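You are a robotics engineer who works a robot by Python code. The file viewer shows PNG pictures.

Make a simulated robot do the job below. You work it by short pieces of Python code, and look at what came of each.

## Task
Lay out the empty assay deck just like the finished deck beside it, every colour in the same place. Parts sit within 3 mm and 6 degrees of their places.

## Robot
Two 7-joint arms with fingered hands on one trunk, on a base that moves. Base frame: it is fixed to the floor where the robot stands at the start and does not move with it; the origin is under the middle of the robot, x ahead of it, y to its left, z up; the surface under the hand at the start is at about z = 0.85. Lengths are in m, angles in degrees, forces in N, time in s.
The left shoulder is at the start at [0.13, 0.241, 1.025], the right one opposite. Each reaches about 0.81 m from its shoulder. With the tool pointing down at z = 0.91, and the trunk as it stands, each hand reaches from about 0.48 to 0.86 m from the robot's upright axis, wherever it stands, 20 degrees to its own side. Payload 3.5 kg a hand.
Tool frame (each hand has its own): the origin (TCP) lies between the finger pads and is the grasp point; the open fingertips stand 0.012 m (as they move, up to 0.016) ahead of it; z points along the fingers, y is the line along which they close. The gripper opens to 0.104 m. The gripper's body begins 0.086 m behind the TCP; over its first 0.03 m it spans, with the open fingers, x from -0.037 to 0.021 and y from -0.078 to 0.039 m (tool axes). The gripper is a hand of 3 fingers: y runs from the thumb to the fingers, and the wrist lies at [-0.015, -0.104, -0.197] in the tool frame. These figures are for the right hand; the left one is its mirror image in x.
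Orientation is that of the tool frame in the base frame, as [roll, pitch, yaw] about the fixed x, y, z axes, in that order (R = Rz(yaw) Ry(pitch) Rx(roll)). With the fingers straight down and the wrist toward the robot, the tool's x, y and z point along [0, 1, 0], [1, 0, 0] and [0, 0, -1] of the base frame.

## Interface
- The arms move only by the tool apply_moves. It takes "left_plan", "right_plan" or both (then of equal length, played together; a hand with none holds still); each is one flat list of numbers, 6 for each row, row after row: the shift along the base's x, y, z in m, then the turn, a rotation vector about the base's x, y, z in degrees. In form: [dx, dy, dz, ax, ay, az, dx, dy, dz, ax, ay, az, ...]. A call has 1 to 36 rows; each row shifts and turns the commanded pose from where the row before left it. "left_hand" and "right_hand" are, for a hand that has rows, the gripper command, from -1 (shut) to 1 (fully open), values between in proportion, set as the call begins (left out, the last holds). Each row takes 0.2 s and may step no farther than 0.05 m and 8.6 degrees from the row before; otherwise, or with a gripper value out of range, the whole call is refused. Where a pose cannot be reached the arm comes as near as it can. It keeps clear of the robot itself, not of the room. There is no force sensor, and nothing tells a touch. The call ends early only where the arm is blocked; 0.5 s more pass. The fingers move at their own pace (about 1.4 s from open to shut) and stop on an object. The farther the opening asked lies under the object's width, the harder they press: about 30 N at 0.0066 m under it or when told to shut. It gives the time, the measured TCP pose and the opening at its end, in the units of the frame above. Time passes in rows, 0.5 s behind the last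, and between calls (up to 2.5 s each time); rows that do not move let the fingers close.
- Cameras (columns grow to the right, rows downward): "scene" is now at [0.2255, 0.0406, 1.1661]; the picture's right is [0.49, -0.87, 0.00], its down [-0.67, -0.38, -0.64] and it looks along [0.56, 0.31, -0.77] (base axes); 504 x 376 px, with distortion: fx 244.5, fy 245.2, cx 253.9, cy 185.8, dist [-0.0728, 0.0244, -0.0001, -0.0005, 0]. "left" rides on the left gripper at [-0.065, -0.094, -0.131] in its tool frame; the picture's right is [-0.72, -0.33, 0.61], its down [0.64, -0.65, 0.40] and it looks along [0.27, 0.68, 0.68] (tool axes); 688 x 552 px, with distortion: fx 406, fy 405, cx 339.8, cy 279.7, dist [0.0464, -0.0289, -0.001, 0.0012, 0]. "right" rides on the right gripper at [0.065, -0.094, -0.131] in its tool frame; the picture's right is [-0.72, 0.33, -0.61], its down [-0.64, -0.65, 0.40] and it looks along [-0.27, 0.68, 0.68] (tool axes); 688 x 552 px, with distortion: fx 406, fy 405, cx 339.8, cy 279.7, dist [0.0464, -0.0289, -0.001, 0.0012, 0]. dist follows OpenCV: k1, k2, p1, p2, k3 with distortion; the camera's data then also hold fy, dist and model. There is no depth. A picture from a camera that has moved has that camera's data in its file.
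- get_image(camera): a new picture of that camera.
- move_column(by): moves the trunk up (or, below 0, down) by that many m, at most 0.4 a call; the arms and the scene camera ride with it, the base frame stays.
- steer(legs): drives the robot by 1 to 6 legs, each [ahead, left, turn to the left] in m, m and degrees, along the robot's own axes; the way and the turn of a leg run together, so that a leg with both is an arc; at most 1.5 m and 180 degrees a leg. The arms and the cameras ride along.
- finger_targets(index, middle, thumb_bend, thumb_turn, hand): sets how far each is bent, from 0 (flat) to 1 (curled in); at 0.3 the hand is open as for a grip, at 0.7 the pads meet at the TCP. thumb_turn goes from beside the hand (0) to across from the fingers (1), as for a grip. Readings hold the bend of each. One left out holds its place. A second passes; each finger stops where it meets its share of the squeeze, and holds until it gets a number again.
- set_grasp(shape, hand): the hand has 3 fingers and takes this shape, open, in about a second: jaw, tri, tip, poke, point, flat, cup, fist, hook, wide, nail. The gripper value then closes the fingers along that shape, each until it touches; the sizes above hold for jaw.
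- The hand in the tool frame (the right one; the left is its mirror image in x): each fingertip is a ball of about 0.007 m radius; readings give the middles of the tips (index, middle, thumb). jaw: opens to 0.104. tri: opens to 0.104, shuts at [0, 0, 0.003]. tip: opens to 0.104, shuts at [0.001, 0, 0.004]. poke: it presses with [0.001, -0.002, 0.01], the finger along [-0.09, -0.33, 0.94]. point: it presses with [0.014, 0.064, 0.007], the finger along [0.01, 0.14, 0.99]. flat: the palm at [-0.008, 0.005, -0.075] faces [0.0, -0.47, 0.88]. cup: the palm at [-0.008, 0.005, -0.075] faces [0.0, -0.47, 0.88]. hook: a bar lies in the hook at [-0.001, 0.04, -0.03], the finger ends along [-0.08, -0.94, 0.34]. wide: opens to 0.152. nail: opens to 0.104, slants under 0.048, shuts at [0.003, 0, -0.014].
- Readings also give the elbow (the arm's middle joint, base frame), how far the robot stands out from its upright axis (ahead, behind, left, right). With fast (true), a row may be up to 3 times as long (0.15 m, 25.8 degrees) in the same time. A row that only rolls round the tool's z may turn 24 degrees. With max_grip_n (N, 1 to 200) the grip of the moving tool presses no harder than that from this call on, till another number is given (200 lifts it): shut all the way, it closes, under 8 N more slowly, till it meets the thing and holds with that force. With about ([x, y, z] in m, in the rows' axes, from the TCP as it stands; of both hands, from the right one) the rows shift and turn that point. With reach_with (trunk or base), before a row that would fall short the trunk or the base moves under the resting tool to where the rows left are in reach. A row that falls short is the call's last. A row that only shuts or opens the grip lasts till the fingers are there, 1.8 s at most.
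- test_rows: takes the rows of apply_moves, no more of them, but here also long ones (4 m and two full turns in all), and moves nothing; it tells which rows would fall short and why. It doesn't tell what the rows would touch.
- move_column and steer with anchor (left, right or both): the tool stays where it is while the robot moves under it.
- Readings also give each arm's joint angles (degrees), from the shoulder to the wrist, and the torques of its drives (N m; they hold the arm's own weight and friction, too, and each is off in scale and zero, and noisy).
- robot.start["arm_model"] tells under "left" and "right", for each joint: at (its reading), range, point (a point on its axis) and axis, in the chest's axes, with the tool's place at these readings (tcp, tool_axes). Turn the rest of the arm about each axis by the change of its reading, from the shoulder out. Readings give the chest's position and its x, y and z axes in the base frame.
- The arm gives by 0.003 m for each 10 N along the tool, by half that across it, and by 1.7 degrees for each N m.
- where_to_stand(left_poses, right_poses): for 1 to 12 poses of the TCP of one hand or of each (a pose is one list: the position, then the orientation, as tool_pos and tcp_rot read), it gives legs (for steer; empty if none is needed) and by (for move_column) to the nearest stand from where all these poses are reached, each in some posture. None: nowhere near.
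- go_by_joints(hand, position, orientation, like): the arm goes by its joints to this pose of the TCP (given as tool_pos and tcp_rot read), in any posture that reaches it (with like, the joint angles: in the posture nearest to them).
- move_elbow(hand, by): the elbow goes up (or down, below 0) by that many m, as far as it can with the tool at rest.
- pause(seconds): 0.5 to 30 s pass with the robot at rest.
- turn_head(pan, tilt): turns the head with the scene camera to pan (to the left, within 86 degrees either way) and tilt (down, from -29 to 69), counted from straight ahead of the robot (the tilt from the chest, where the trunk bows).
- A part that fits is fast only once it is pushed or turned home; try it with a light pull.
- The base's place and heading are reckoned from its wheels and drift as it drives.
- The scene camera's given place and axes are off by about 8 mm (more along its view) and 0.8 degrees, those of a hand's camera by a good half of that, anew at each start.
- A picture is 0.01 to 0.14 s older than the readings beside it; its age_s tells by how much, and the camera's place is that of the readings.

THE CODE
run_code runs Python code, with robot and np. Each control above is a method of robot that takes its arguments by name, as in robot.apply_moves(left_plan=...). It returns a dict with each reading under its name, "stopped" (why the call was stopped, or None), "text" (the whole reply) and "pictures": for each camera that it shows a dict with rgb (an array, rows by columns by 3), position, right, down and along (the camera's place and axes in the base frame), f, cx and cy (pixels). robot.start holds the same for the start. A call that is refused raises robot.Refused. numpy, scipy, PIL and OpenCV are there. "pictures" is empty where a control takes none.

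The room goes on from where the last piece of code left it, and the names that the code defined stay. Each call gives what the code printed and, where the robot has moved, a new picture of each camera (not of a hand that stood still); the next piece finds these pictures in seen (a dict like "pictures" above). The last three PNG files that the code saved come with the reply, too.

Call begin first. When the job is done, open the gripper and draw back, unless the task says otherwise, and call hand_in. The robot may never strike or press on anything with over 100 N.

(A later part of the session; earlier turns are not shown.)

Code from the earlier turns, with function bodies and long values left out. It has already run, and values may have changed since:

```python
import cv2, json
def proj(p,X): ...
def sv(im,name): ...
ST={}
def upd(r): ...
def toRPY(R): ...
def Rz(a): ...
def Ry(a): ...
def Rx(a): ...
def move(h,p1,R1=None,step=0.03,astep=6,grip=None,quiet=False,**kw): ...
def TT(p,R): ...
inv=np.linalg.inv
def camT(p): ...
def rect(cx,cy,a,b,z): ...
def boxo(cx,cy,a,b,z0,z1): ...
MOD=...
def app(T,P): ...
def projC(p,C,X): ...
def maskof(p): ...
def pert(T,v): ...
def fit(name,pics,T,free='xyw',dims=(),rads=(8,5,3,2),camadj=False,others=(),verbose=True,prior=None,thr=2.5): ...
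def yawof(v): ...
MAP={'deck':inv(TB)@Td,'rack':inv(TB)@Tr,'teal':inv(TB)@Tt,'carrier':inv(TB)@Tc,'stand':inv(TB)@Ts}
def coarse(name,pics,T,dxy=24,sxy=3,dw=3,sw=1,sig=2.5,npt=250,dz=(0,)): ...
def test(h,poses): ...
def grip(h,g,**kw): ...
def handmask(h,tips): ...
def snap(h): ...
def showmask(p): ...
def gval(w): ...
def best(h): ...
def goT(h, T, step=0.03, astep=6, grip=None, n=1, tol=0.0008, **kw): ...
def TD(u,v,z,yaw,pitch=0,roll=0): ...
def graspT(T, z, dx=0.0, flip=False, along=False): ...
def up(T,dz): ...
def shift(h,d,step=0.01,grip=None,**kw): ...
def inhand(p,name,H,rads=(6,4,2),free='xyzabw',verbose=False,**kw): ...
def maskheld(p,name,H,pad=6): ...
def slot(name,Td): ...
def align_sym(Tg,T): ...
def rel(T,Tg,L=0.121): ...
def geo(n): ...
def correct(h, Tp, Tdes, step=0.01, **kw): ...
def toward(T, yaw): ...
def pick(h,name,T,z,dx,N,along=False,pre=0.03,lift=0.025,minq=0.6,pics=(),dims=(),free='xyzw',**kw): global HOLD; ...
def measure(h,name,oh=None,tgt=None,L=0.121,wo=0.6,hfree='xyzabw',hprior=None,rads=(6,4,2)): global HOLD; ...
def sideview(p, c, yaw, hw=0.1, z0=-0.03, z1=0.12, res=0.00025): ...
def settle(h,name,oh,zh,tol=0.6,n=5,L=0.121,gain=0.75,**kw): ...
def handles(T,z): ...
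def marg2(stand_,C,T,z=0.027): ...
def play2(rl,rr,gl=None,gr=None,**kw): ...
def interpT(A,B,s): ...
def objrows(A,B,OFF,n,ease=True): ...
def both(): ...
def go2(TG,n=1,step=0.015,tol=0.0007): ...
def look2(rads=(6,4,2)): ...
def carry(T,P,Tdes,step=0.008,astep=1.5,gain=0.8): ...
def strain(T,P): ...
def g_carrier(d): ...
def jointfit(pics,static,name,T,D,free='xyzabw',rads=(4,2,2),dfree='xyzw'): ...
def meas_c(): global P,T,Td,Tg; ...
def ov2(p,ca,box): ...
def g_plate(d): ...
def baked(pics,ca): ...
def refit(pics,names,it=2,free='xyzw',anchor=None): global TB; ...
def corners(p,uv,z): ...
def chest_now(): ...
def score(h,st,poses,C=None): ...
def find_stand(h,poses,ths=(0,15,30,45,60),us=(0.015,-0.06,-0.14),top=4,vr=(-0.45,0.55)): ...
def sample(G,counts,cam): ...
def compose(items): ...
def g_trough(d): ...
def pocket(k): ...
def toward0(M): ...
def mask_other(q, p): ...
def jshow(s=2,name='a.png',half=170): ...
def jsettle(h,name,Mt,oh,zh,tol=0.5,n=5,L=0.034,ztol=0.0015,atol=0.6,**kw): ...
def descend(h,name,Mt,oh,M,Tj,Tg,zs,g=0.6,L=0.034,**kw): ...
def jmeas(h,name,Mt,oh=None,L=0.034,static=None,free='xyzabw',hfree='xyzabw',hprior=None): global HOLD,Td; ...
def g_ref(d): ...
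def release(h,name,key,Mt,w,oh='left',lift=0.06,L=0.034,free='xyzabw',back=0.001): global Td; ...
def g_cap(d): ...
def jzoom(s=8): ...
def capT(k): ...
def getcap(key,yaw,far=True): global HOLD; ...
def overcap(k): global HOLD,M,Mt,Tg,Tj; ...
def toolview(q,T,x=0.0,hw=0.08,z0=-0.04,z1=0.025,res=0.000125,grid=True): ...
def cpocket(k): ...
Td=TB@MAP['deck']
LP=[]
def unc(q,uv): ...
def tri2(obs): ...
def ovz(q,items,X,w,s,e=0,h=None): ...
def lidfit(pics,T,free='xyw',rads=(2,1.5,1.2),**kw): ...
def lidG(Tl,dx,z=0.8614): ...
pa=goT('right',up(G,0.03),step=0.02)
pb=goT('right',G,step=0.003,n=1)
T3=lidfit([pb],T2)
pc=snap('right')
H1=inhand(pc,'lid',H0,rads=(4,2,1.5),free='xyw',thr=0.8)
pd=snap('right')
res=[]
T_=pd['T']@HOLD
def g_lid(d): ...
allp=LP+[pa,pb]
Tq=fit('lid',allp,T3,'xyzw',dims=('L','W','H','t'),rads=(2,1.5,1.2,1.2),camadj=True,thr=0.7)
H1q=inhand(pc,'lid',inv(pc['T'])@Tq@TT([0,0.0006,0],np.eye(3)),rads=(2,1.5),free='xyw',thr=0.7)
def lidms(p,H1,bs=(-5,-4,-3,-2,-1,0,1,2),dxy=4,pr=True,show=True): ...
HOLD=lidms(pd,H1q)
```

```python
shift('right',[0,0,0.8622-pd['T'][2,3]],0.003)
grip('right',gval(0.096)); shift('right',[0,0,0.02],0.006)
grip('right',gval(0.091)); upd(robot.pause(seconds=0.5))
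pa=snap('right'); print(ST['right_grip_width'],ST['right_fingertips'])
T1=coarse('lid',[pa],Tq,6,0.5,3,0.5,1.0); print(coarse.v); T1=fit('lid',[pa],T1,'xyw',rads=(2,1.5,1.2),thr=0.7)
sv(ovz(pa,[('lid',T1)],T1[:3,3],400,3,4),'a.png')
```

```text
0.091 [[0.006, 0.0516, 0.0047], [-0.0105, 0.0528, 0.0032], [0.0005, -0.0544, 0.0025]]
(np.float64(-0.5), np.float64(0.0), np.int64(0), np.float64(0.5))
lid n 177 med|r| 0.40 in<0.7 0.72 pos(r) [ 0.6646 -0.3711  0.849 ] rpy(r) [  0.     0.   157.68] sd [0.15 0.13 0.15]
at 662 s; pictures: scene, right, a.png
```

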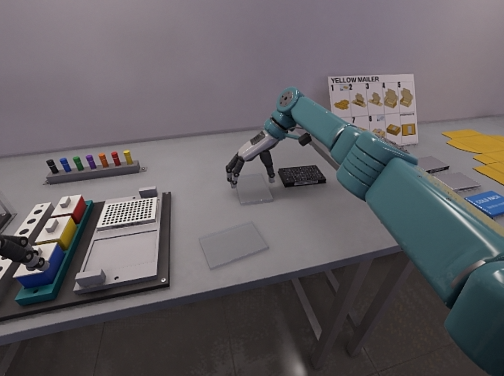

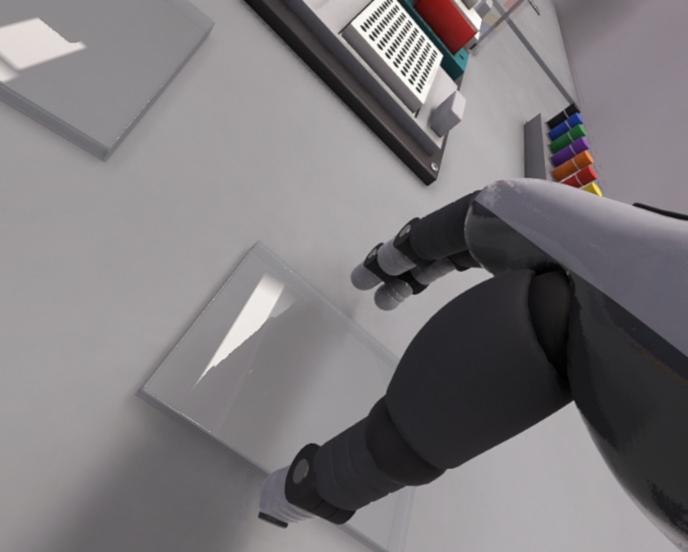

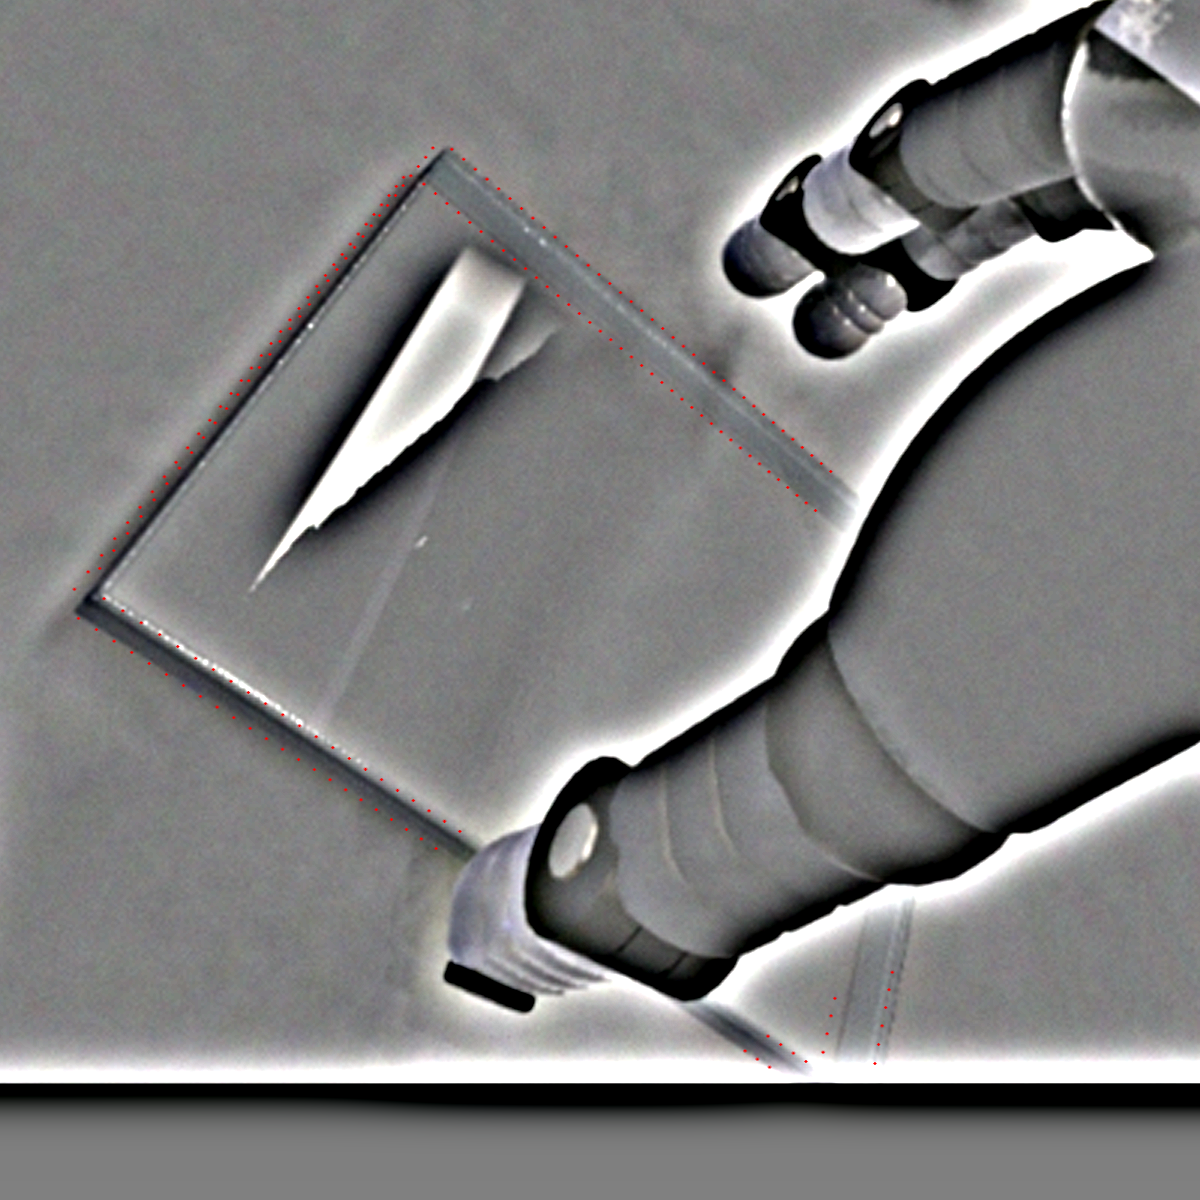

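```python
from scipy.optimize import minimize
from scipy.ndimage import map_coordinates
def lgrad(p,sig):
    k=('lg',sig)
    if k not in p:
        f=np.asarray(p['rgb']).astype(np.float32); g=np.log(0.5*f[...,0]+0.4*f[...,1]+0.1*f[...,2]+5); g=cv2.GaussianBlur(g,(0,0),sig)
        p[k]=(cv2.Sobel(g,cv2.CV_32F,1,0,ksize=1)/2,cv2.Sobel(g,cv2.CV_32F,0,1,ksize=1)/2)
    return p[k]
def band_pts(p,T,d):
    L,W,H,t=d['L']/2,d['W']/2,d['H'],d['t']; C=camT(p); out=[]
    for ax,k in((0,1),(0,-1),(1,1),(1,-1)):
        s=np.arange(-(W if ax==0 else L)+6,(W if ax==0 else L)-5.9,1.5); e=(L if ax==0 else W)
        def P(o,z,ds=0): 
            X=np.zeros((len(s),3)); X[:,ax]=k*o; X[:,1-ax]=s+ds; X[:,2]=z; return X
        cs=np.array([P(e,0),P(e,H),P(e-t,0),P(e-t,H)]); uv=np.array([projC(p,C,app(T,c/1000)) for c in cs])
        tg=projC(p,C,app(T,P(e,0,0.5)/1000))-uv[0]; tg/=np.linalg.norm(tg,axis=1)[:,None]; n=np.c_[-tg[:,1],tg[:,0]]
        a=(uv*n).sum(2); i=np.arange(len(s)); m=maskof(p); Hh,Ww=m.shape
        for j,sg in((a.argmin(0),-1),(a.argmax(0),1)):
            u=uv[j,i]; ok=(u[:,0]>6)&(u[:,0]<Ww-7)&(u[:,1]>6)&(u[:,1]<Hh-7)
            ok&=m[np.clip(u[:,1],0,Hh-1).astype(int),np.clip(u[:,0],0,Ww-1).astype(int)]==0
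            w=np.full(len(s),1.0); out.append((cs[j,i][ok],sg*n[ok],np.full(ok.sum(),2*ax+(k<0))))
    X=np.vstack([o[0] for o in out]); N=np.vstack([o[1] for o in out]); I=np.concatenate([o[2] for o in out])
    w=np.array([1/np.sqrt(max((I==i).sum(),8)) for i in range(4)])[I]; return X,N,w/w.sum(),I
def bscore(p,T,B,sig,c=0.012):
    X,N,w,I=B; u=projC(p,camT(p),app(T,X/1000)); gx,gy=lgrad(p,sig); co=[u[:,1],u[:,0]]
    g=map_coordinates(gx,co,order=1,mode='nearest')*N[:,0]+map_coordinates(gy,co,order=1,mode='nearest')*N[:,1]
    return float((np.tanh(g/c)*w).sum())
def lidfit(pics,T,free='xyw',prior={},sigs=(3,1.8,1.0),verbose=True,dims=()):
    idx=['xyzabw'.index(c) for c in free]; d=dict(MOD['lid'][1]); T0=T; x=np.zeros(len(idx))
    def pose(x): v=np.zeros(6); v[idx]=x; return pert(T0,v)
    for sig in sigs:
        Bs=[band_pts(p,pose(x),d) for p in pics]
        f=lambda x:-np.mean([bscore(p,pose(x),B,sig) for p,B in zip(pics,Bs)])+sum(0.004*(x[j]/prior[c])**2 for j,c in enumerate(free) if c in prior)
        r=minimize(f,x,method='Nelder-Mead',options=dict(initial_simplex=np.vstack([x,x+np.eye(len(x))*0.5*sig]),xatol=0.02,fatol=1e-4,maxfev=900)); x=r.x
    lidfit.s=-r.fun
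    if verbose: print('lid score %.3f'%lidfit.s,'moved',x.round(2))
    return pose(x)
def hrep(p,T): H=inv(p['T'])@T; print('   in tool',(H[:3,3]*1000).round(1),toRPY(H[:3,:3]@Rx(180)).round(2)); return H
for q in allp+[pc]:
    T_=lidfit([q],Tq@TT([0.001,-0.001,0],Rz(0.5))); print('   ',((inv(Tq)@T_)[:3,3]*1000).round(2),round(yawof((inv(Tq)@T_)[:3,0]),2))
for q in (pb,pc): hrep(q,lidfit([q],Tq,'xyzabw',prior=dict(z=1.5,a=2,b=4)))
Hd=hrep(pd,lidfit([pd],pd['T']@H1q@TT([0,-0.003,0],np.eye(3)),'xyzabw',prior=dict(z=1.5,a=2,b=4)))
sv(ovz(pd,[('lid',pd['T']@Hd)],pd['T'][:3,3],400,3,3),'b.png')
T1=lidfit([pa],T1); sv(ovz(pa,[('lid',T1)],T1[:3,3],400,3,4),'a.png')
```

```text
lid score 0.695 moved [ 0.78 -1.84 -0.35]
    [0.47 0.92 0.  ] 0.15
lid score 0.859 moved [ 1.25 -1.01 -0.5 ]
    [-0.11  0.17  0.  ] 0.0
lid score 0.778 moved [ 0.68 -1.12 -0.4 ]
    [0.48 0.2  0.  ] 0.1
lid score 0.760 moved [ 0.71 -1.34 -0.16]
    [0.47 0.43 0.  ] 0.34
lid score 0.550 moved [ 0.57 -2.85 -0.24]
    [0.82 1.9  0.  ] 0.26
lid score 0.577 moved [ 0.68 -3.72 -0.23]
    [0.82 2.77 0.  ] 0.27
lid score 0.696 moved [-0.32 -2.19 -1.29 -1.8  -1.17 -0.85]
   in tool [-7.3 -2.2 13.1] [ 2.61 -0.84  0.77]
lid score 0.687 moved [-0.74 -2.03  1.55  1.85  0.37 -0.18]
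   in tool [-7.1 -1.9 10.2] [-1.2   0.21  0.14]
lid score 0.703 moved [-0.03 -0.4  -0.32 -1.97  2.01 -1.09]
   in tool [-7.6  1.8 12.1] [2.39 2.31 1.18]
lid score 0.685 moved [1.22 0.05 0.38]
at 662 s; pictures: b.png, a.png
```

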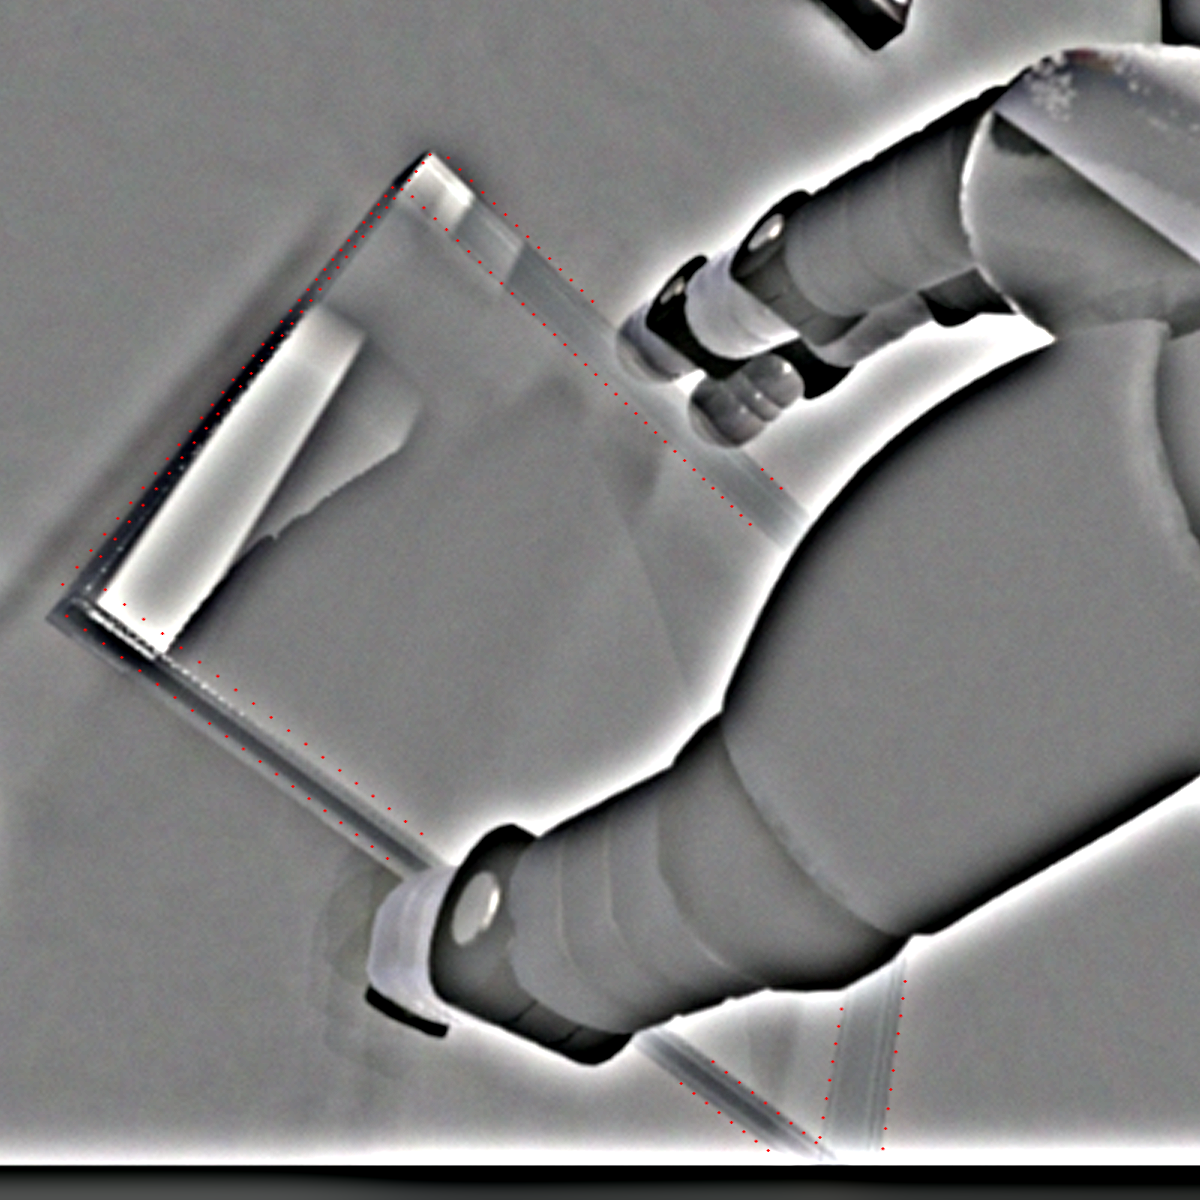

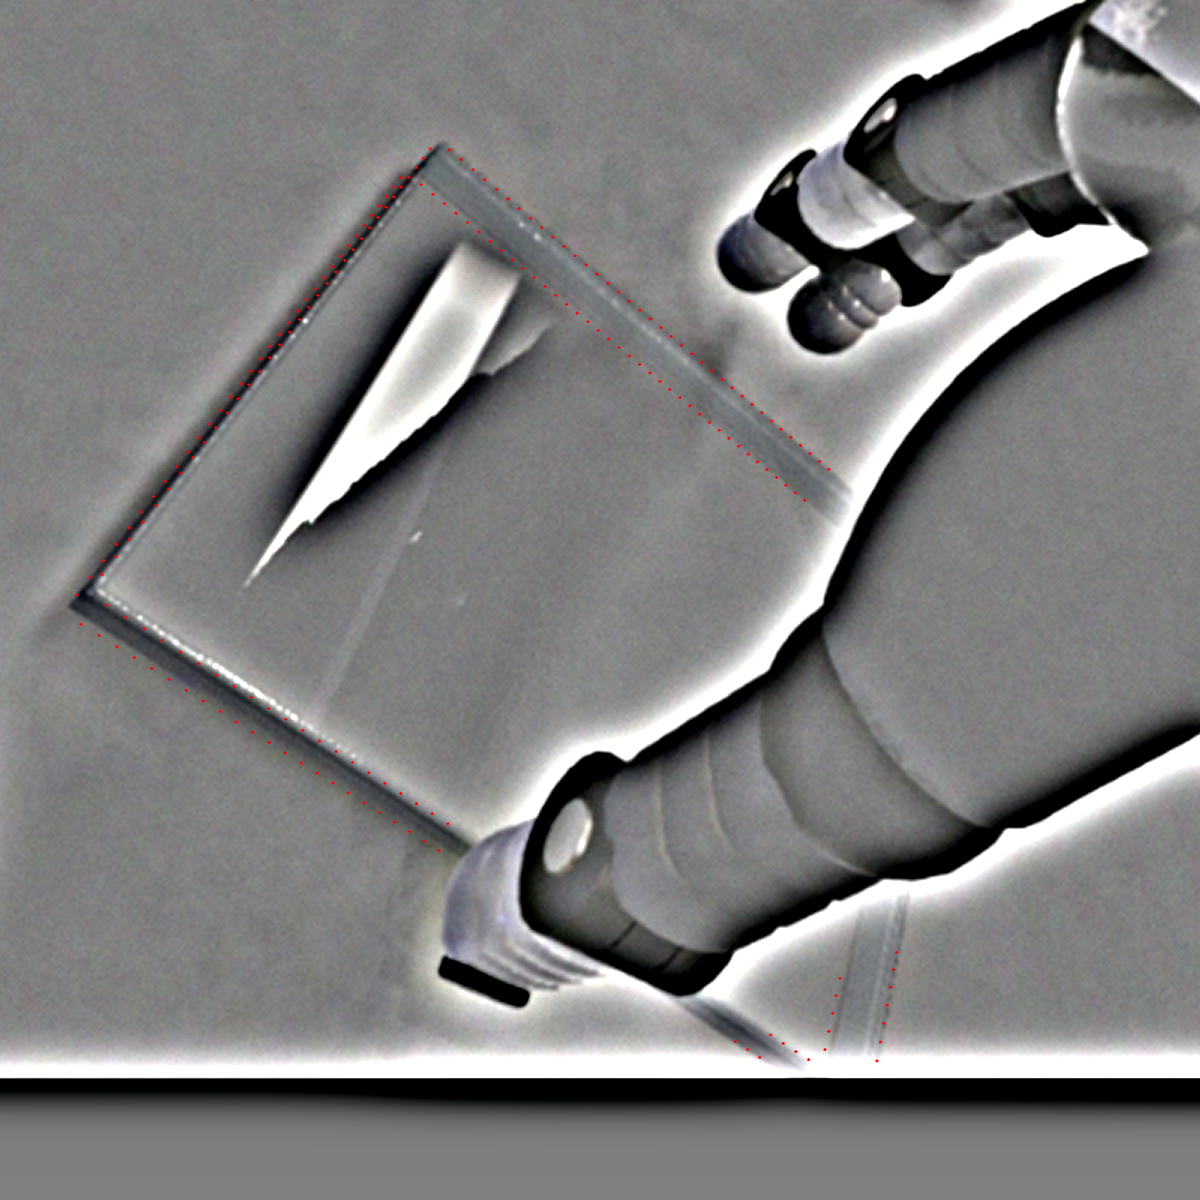

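```python
def band_pts(p,T,d):
    L,W,H,t=d['L']/2,d['W']/2,d['H'],d['t']; C=camT(p); out=[]
    for ax,k in((0,1),(0,-1),(1,1),(1,-1)):
        s=np.arange(-35,35.1,1.5) if ax==0 else np.arange(-57,57.1,1.5); e=(L if ax==0 else W)
        def P(o,z,ds=0): 
            X=np.zeros((len(s),3)); X[:,ax]=k*o; X[:,1-ax]=s+ds; X[:,2]=z; return X
        cs=np.array([P(e,0),P(e,H),P(e-t,0)]); uv=np.array([projC(p,C,app(T,c/1000)) for c in cs])
        tg=projC(p,C,app(T,P(e,0,0.5)/1000))-uv[0]; tg/=np.linalg.norm(tg,axis=1)[:,None]; n=np.c_[-tg[:,1],tg[:,0]]
        a=(uv*n).sum(2); i=np.arange(len(s)); m=maskof(p); Hh,Ww=m.shape
        for j,sg in((a.argmin(0),-1),(a.argmax(0),1)):
            u=uv[j,i]; ok=(u[:,0]>6)&(u[:,0]<Ww-7)&(u[:,1]>6)&(u[:,1]<Hh-7)
            ok&=m[np.clip(u[:,1],0,Hh-1).astype(int),np.clip(u[:,0],0,Ww-1).astype(int)]==0
            out.append((cs[j,i][ok],sg*n[ok],np.full(ok.sum(),2*ax+(k<0))))
    X=np.vstack([o[0] for o in out]); N=np.vstack([o[1] for o in out]); I=np.concatenate([o[2] for o in out])
    w=np.array([1/np.sqrt(max((I==i).sum(),8)) for i in range(4)])[I]; return X,N,w/w.sum(),I
def bscore(p,T,B,sig,c=0.025):
    X,N,w,I=B; u=projC(p,camT(p),app(T,X/1000)); gx,gy=lgrad(p,sig); co=[u[:,1],u[:,0]]
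    g=map_coordinates(gx,co,order=1,mode='nearest')*N[:,0]+map_coordinates(gy,co,order=1,mode='nearest')*N[:,1]
    return float((np.tanh(g/c)*w).sum())
tabl=allp+[pa]; Tq0=Tq.copy(); Tq0[2,3]=0.8497; T10=T1.copy(); T10[2,3]=0.8497
Ts=[Tq0]*5+[T10]
MOD['lid'][1].update(L=127.8,W=85.5,H=8.8,t=1.2)
for it in range(3):
    Ts=[lidfit([q],T_,sigs=(1.5,0.8),verbose=False) for q,T_ in zip(tabl,Ts)]
    ks=['L','W','H','t']
    def f(x):
        d=dict(zip(ks,x)); return -np.mean([bscore(q,T_,band_pts(q,T_,d),0.8) for q,T_ in zip(tabl,Ts)])
    x=np.array([MOD['lid'][1][k] for k in ks]); r=minimize(f,x,method='Nelder-Mead',options=dict(initial_simplex=np.vstack([x,x+np.eye(4)*0.5]),xatol=0.02,fatol=1e-4,maxfev=150))
    MOD['lid'][1].update(dict(zip(ks,r.x))); print(r.x.round(2),r.fun)
for T_ in Ts: print(((inv(Tq0)@T_)[:3,3]*1000).round(2),round(yawof((inv(Tq0)@T_)[:3,0]),2))
T1=Ts[-1]; sv(ovz(pa,[('lid',T1)],T1[:3,3],330,4,4),'a.png')
Hd=hrep(pd,lidfit([pd],pd['T']@inv(pc['T'])@Ts[4]@TT([0,-0.003,0],np.eye(3)),'xyzabw',prior=dict(z=1.5,a=2,b=4),sigs=(2,1.3,0.8)))
sv(ovz(pd,[('lid',pd['T']@Hd)],pd['T'][:3,3],400,3,3),'b.png')
```

```text
[128.29  86.43  10.05   1.44] -0.5963930134665053
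[128.44  86.88  10.13   1.41] -0.6651971805771201
[128.59  86.99  10.09   1.42] -0.6685767118075647
[0.66 0.72 0.  ] 0.03
[-0.06  0.04  0.  ] -0.17
[ 0.5  -0.12  0.  ] -0.26
[0.4  0.31 0.  ] 0.02
[0.64 0.66 0.  ] -0.47
[-0.85 -0.15  0.  ] 0.61
lid score 0.616 moved [ 0.59  0.69 -2.07 -1.26  1.33 -0.37]
   in tool [-8.1  2.9 13.2] [1.77 1.56 0.84]
at 662 s; pictures: a.png, b.png
```

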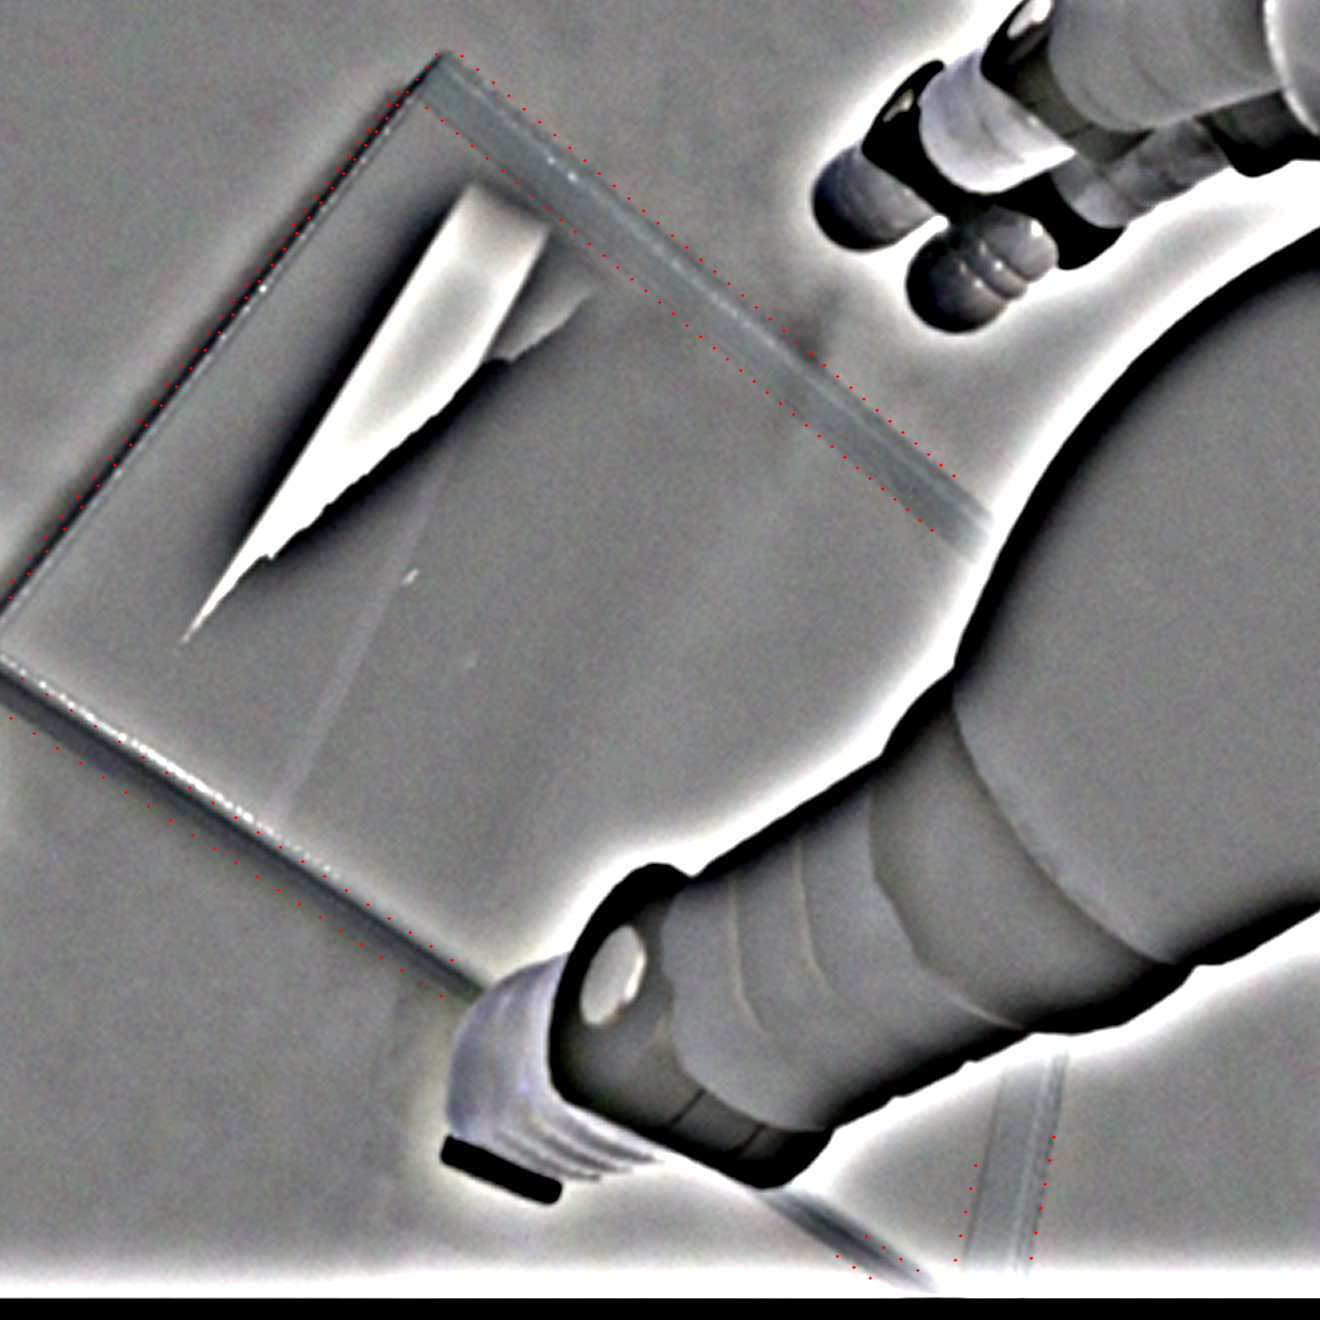

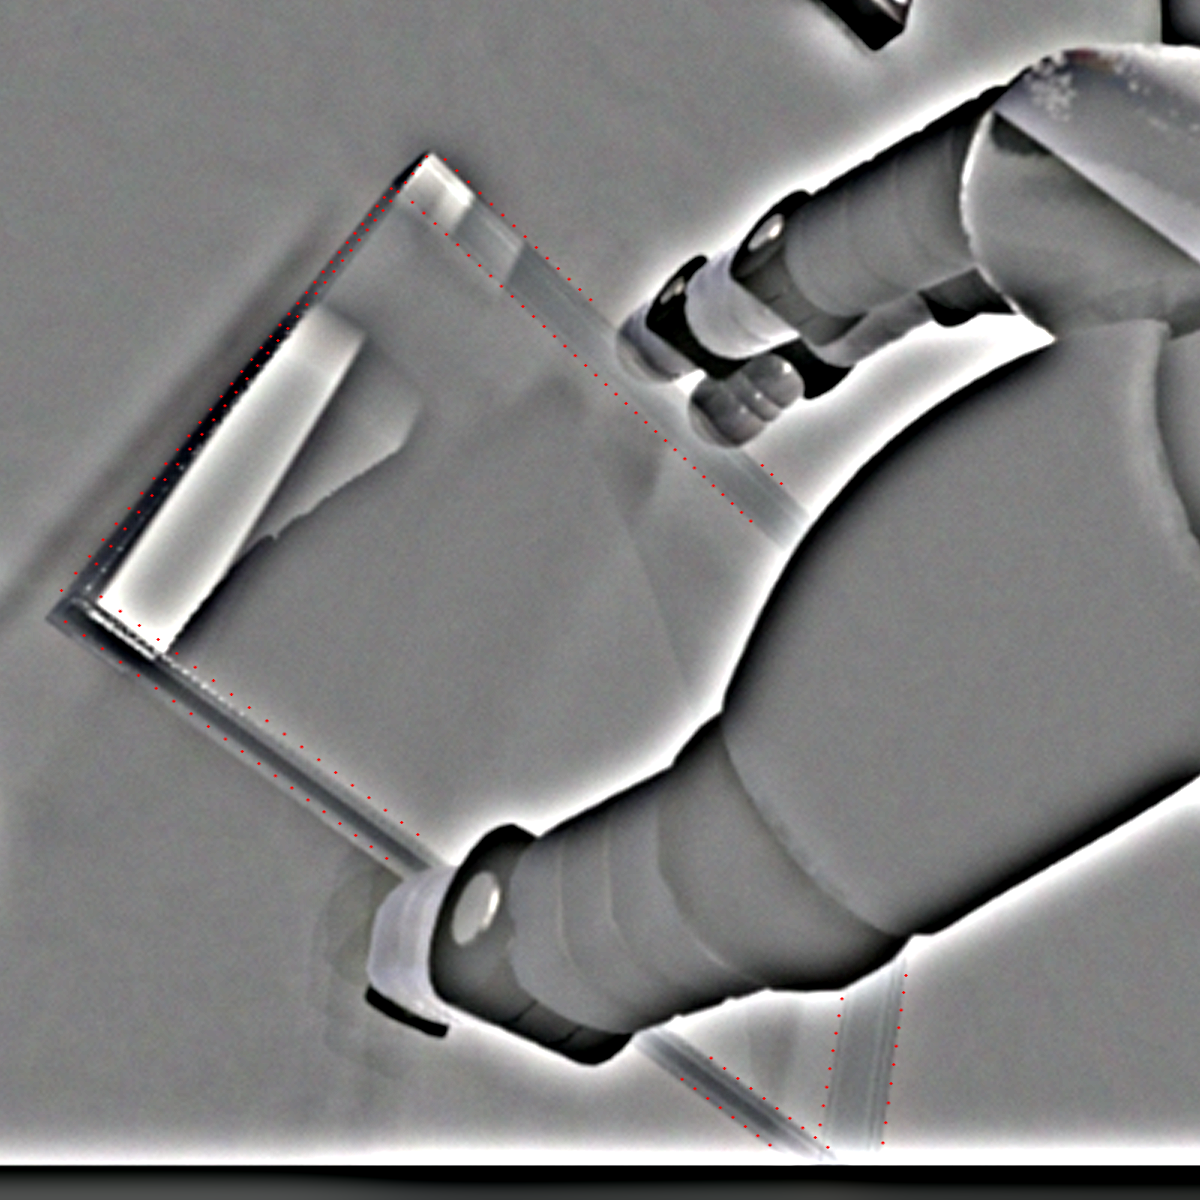

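```python
MOD['lid'][1].update(L=128.0,W=86.0,H=9.6,t=1.2)
T1=lidfit([pa],T1,sigs=(1.5,0.8))
G=lidG(T1,0.004,0.8615)
pb=goT('right',up(G,0.011),step=0.005,n=2)
pb=goT('right',G,step=0.003,n=1); print(ST['right_fingertips'])
T3=lidfit([pb],T1,sigs=(1.5,0.8)); H0=hrep(pb,T3)
grip('right',-1,max_grip_n=7); upd(robot.pause(seconds=0.8)); print(ST['right_grip_width'],ST['right_fingertips'])
pc=snap('right'); print(pc['T'][2,3]); H1=hrep(pc,lidfit([pc],T3,sigs=(2,1.5,0.8)))
shift('right',[0,0,0.012],0.003)
pd=snap('right'); print(ST['right_grip_width'],ST['right_fingertips'])
def three(ps,H):
    rows=[]
    for X in ([0.064,0.043,0.004],[0.064,-0.043,0.006],[-0.058,0.036,0.004]):
        rows.append(np.hstack([ovz(q,[('lid',q['T']@H)],app(q['T']@H,X),70,6,3) for q in ps]))
    return np.vstack(rows)
sv(three([pb,pc,pd],H1),'a.png')
```

```text
lid score 0.616 moved [-0.14  0.24  0.25]
right at [0.5871 0.0765 0.8729] err [ 0.6 -0.   0.4] [-0.02 -0.   -0.13] q [ 99  30 -62  13 102 -88 -86] w 0.091
right at [0.5873 0.0776 0.8624] err [0.6 1.  0.9] [-0.03  0.01 -0.14] q [ 97  30 -62  14 102 -87 -86] w 0.091
[[0.006, 0.0516, 0.0047], [-0.0105, 0.0528, 0.0032], [0.0005, -0.0544, 0.0025]]
lid score 0.491 moved [ 0.47 -0.61  0.18]
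   in tool [-3.6 -1.7 12.7] [ 0.47 -0.01 -0.32]
0.0852 [[0.006, 0.0497, 0.0036], [-0.011, 0.0502, 0.0043], [0.0003, -0.0486, 0.0031]]
0.8617707526293347
lid score 0.471 moved [-0.94  0.46 -0.31]
   in tool [-3.5 -0.4 12.1] [ 0.51 -0.01 -0.04]
0.0852 [[0.006, 0.0497, 0.0036], [-0.011, 0.0502, 0.0043], [0.0003, -0.0486, 0.0031]]
at 668 s; pictures: scene, right, a.png
```

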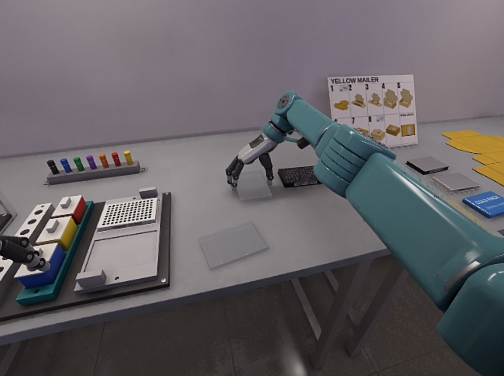

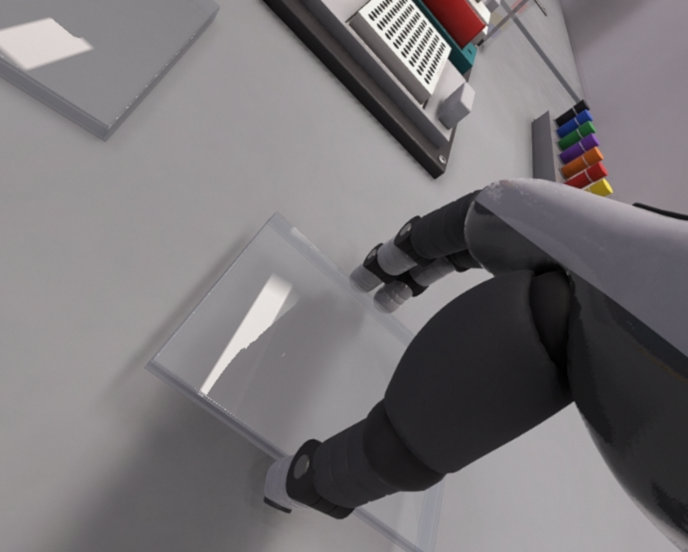

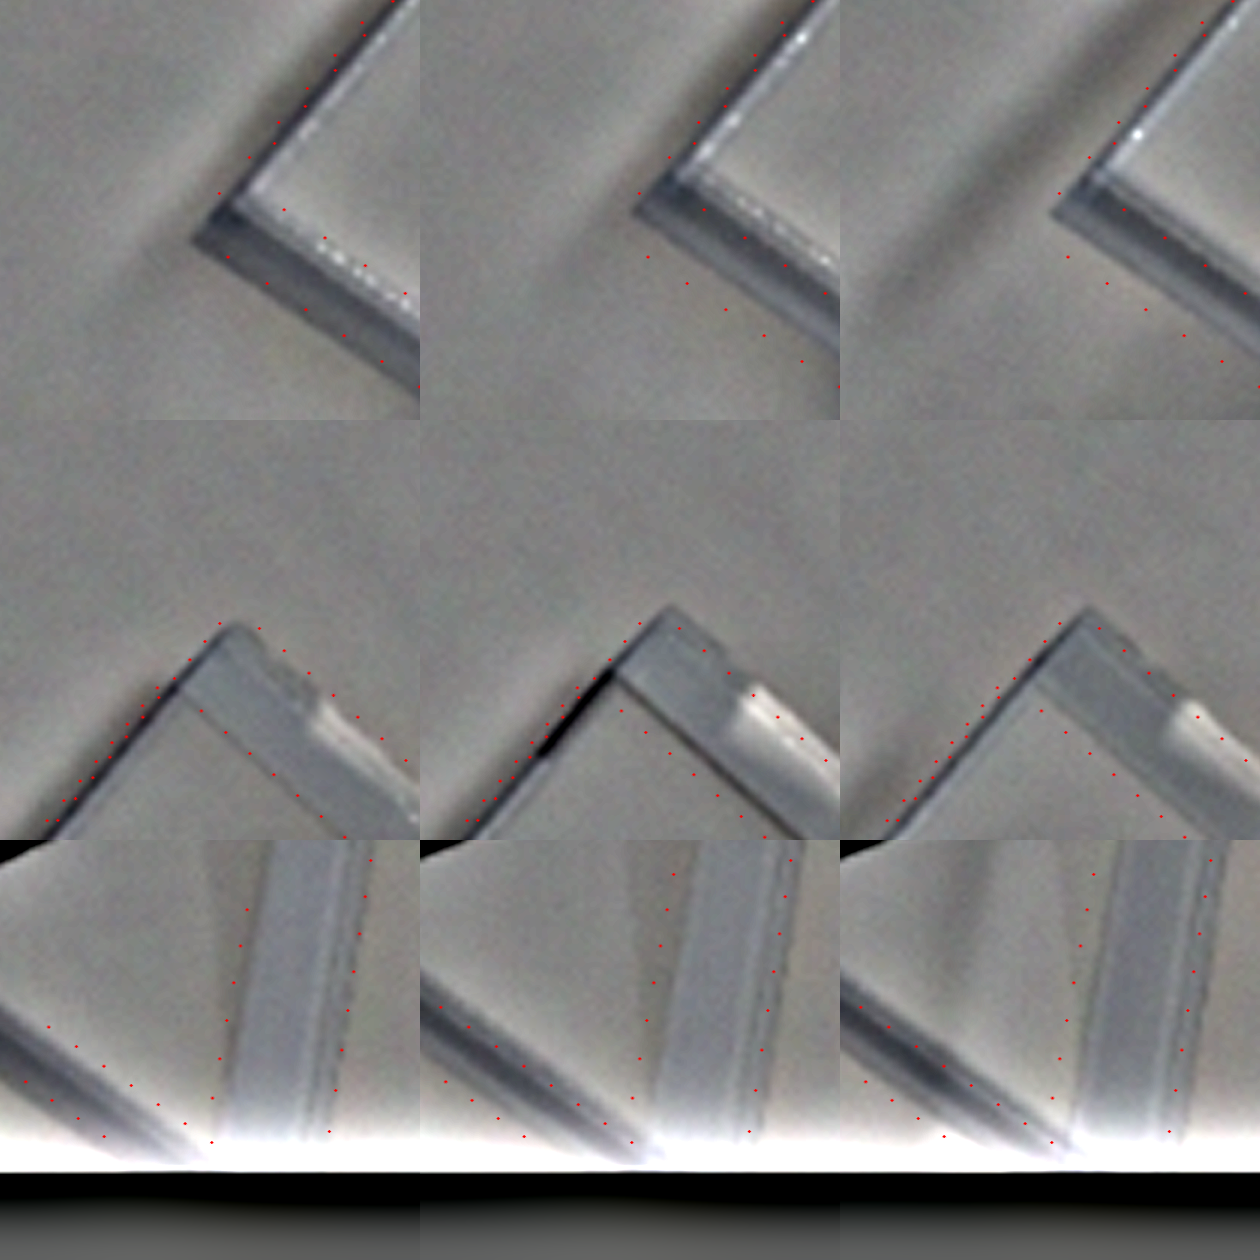

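```python
from scipy.optimize import least_squares
TILE=([0.064,0.043,0.004],[0.064,-0.043,0.006],[-0.058,0.036,0.004])
def lidman(p,Hc,H0,pts,lines,dims=True,free='xyw'):
    cen=[np.ravel(proj(p,app(p['T']@Hc,X))) for X in TILE]; U=lambda k,uv:cen[k]+(np.array(uv,float)-210)/6
    idx=['xyzabw'.index(c) for c in free]; d0=MOD['lid'][1]; ks=['L','W','H','t'] if dims else []
    def un(x):
        v=np.zeros(6); v[idx]=x[:len(idx)]; d=dict(d0); d.update(zip(ks,x[len(idx):])); return pert(p['T']@H0,v),d
    def cor(d,sx,sy,kind): # kind: 0 bottom outer, 1 top outer, 2 bottom inner
        t=d['t'] if kind==2 else 0; return np.array([sx*(d['L']/2-t),sy*(d['W']/2-t),d['H'] if kind==1 else 0])/1000
    def f(x):
        T_,d=un(x); r=[]
        for k,uv,c in pts: r+=list(np.ravel(proj(p,app(T_,cor(d,*c))))-U(k,uv))
        for k,uv,a,b in lines:
            S=np.linspace(-0.1,1.1,241)[:,None]; Q=proj(p,app(T_,cor(d,*a)*(1-S)+cor(d,*b)*S)); u=U(k,uv); j=np.clip(np.linalg.norm(Q-u,axis=1).argmin(),1,239)
            t=Q[j+1]-Q[j-1]; t/=np.linalg.norm(t); r.append(t[0]*(u-Q[j])[1]-t[1]*(u-Q[j])[0])
        return r
    r=least_squares(f,np.r_[np.zeros(len(idx)),[d0[k] for k in ks]],loss='soft_l1',f_scale=0.7,diff_step=None); T_,d=un(r.x)
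    print(np.round(r.fun,1),{k:round(float(d[k]),2) for k in ks}); lidman.d=d; return hrep(p,T_)
pts=[(0,(210,212),(1,1,0)),(0,(260,170),(1,1,1)),(1,(248,184),(1,-1,1)),(1,(195,252),(1,-1,2))]
lines=[(0,(420,362),(1,1,0),(-1,1,0)),(0,(420,285),(1,1,1),(-1,1,1)),(1,(375,420),(1,-1,2),(-1,-1,2)),
 (2,(388,0),(-1,1,1),(-1,-1,1)),(2,(342,300),(-1,1,1),(-1,-1,1)),(2,(278,0),(-1,1,2),(-1,-1,2)),(2,(240,280),(-1,1,2),(-1,-1,2)),(2,(0,215),(1,1,0),(-1,1,0)),(2,(0,125),(1,1,1),(-1,1,1))]
Hm=lidman(pd,H1,H1,pts,lines); MOD['lid'][1].update(lidman.d)
sv(three([pd],Hm),'a.png')
```

```text
[-0.2  0.6  0.  -0.1  0.  -0.1 -0.4  0.4  0.1  0.5  0.4  0.1 -0.  -1.3  0.8  0.7 -2.3] {'L': 129.55, 'W': 86.66, 'H': 8.99, 't': 0.7}
   in tool [-4.8  0.8 12.1] [ 0.51 -0.01  0.22]
at 668 s; pictures: a.png
```

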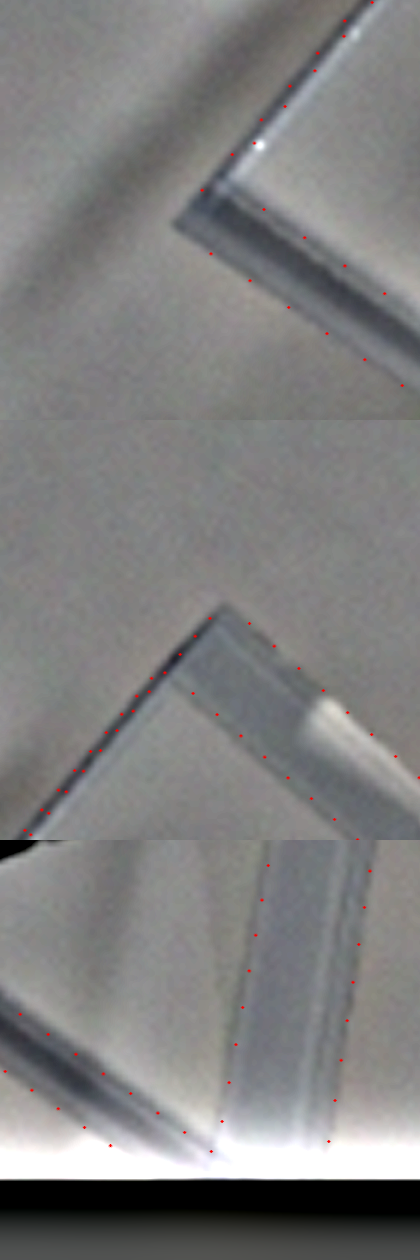

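```python
HOLD=Hm
shift('right',[0,0,0.052],0.008)
Tt=TD(0.56,0.19,0.927,40); move('right',Tt[:3,3],Tt[:3,:3],step=0.012,astep=3)
pe=snap('right'); print(ST['right_fingertips'])
ML=TT([0,0,0.0058],np.eye(3))
Tp=Td@inv(MAP['deck'])@MAP['plate_white']
G=up(align_sym(Tp@ML,TD(0,0,0,0)@HOLD),0.038)@inv(HOLD)
pf=goT('right',G,step=0.012,astep=3); print(ST['right_fingertips'])
sv(three([pd,pe,pf],HOLD),'a.png')
```

```text
right err [ 0.3  0.8 -0.5] [ 0.08 -0.06  0.05] q [94.3, 42.9, -66.9, 78.0, 71.5, -68.5, 12.9] w 0.0862
[[0.0062, 0.0492, 0.0035], [-0.011, 0.0502, 0.0043], [-0.0011, -0.0498, 0.0028]]
right at [0.5318 0.3914 0.9258] err [ 0.4 -1.7  0.6] [-0.08  0.2   0.33] q [102   1 -75  49  45 -84  65] w 0.0862
[[0.0062, 0.0492, 0.0035], [-0.011, 0.0502, 0.0043], [-0.0003, -0.0503, 0.0031]]
at 677 s; pictures: scene, right, a.png
```

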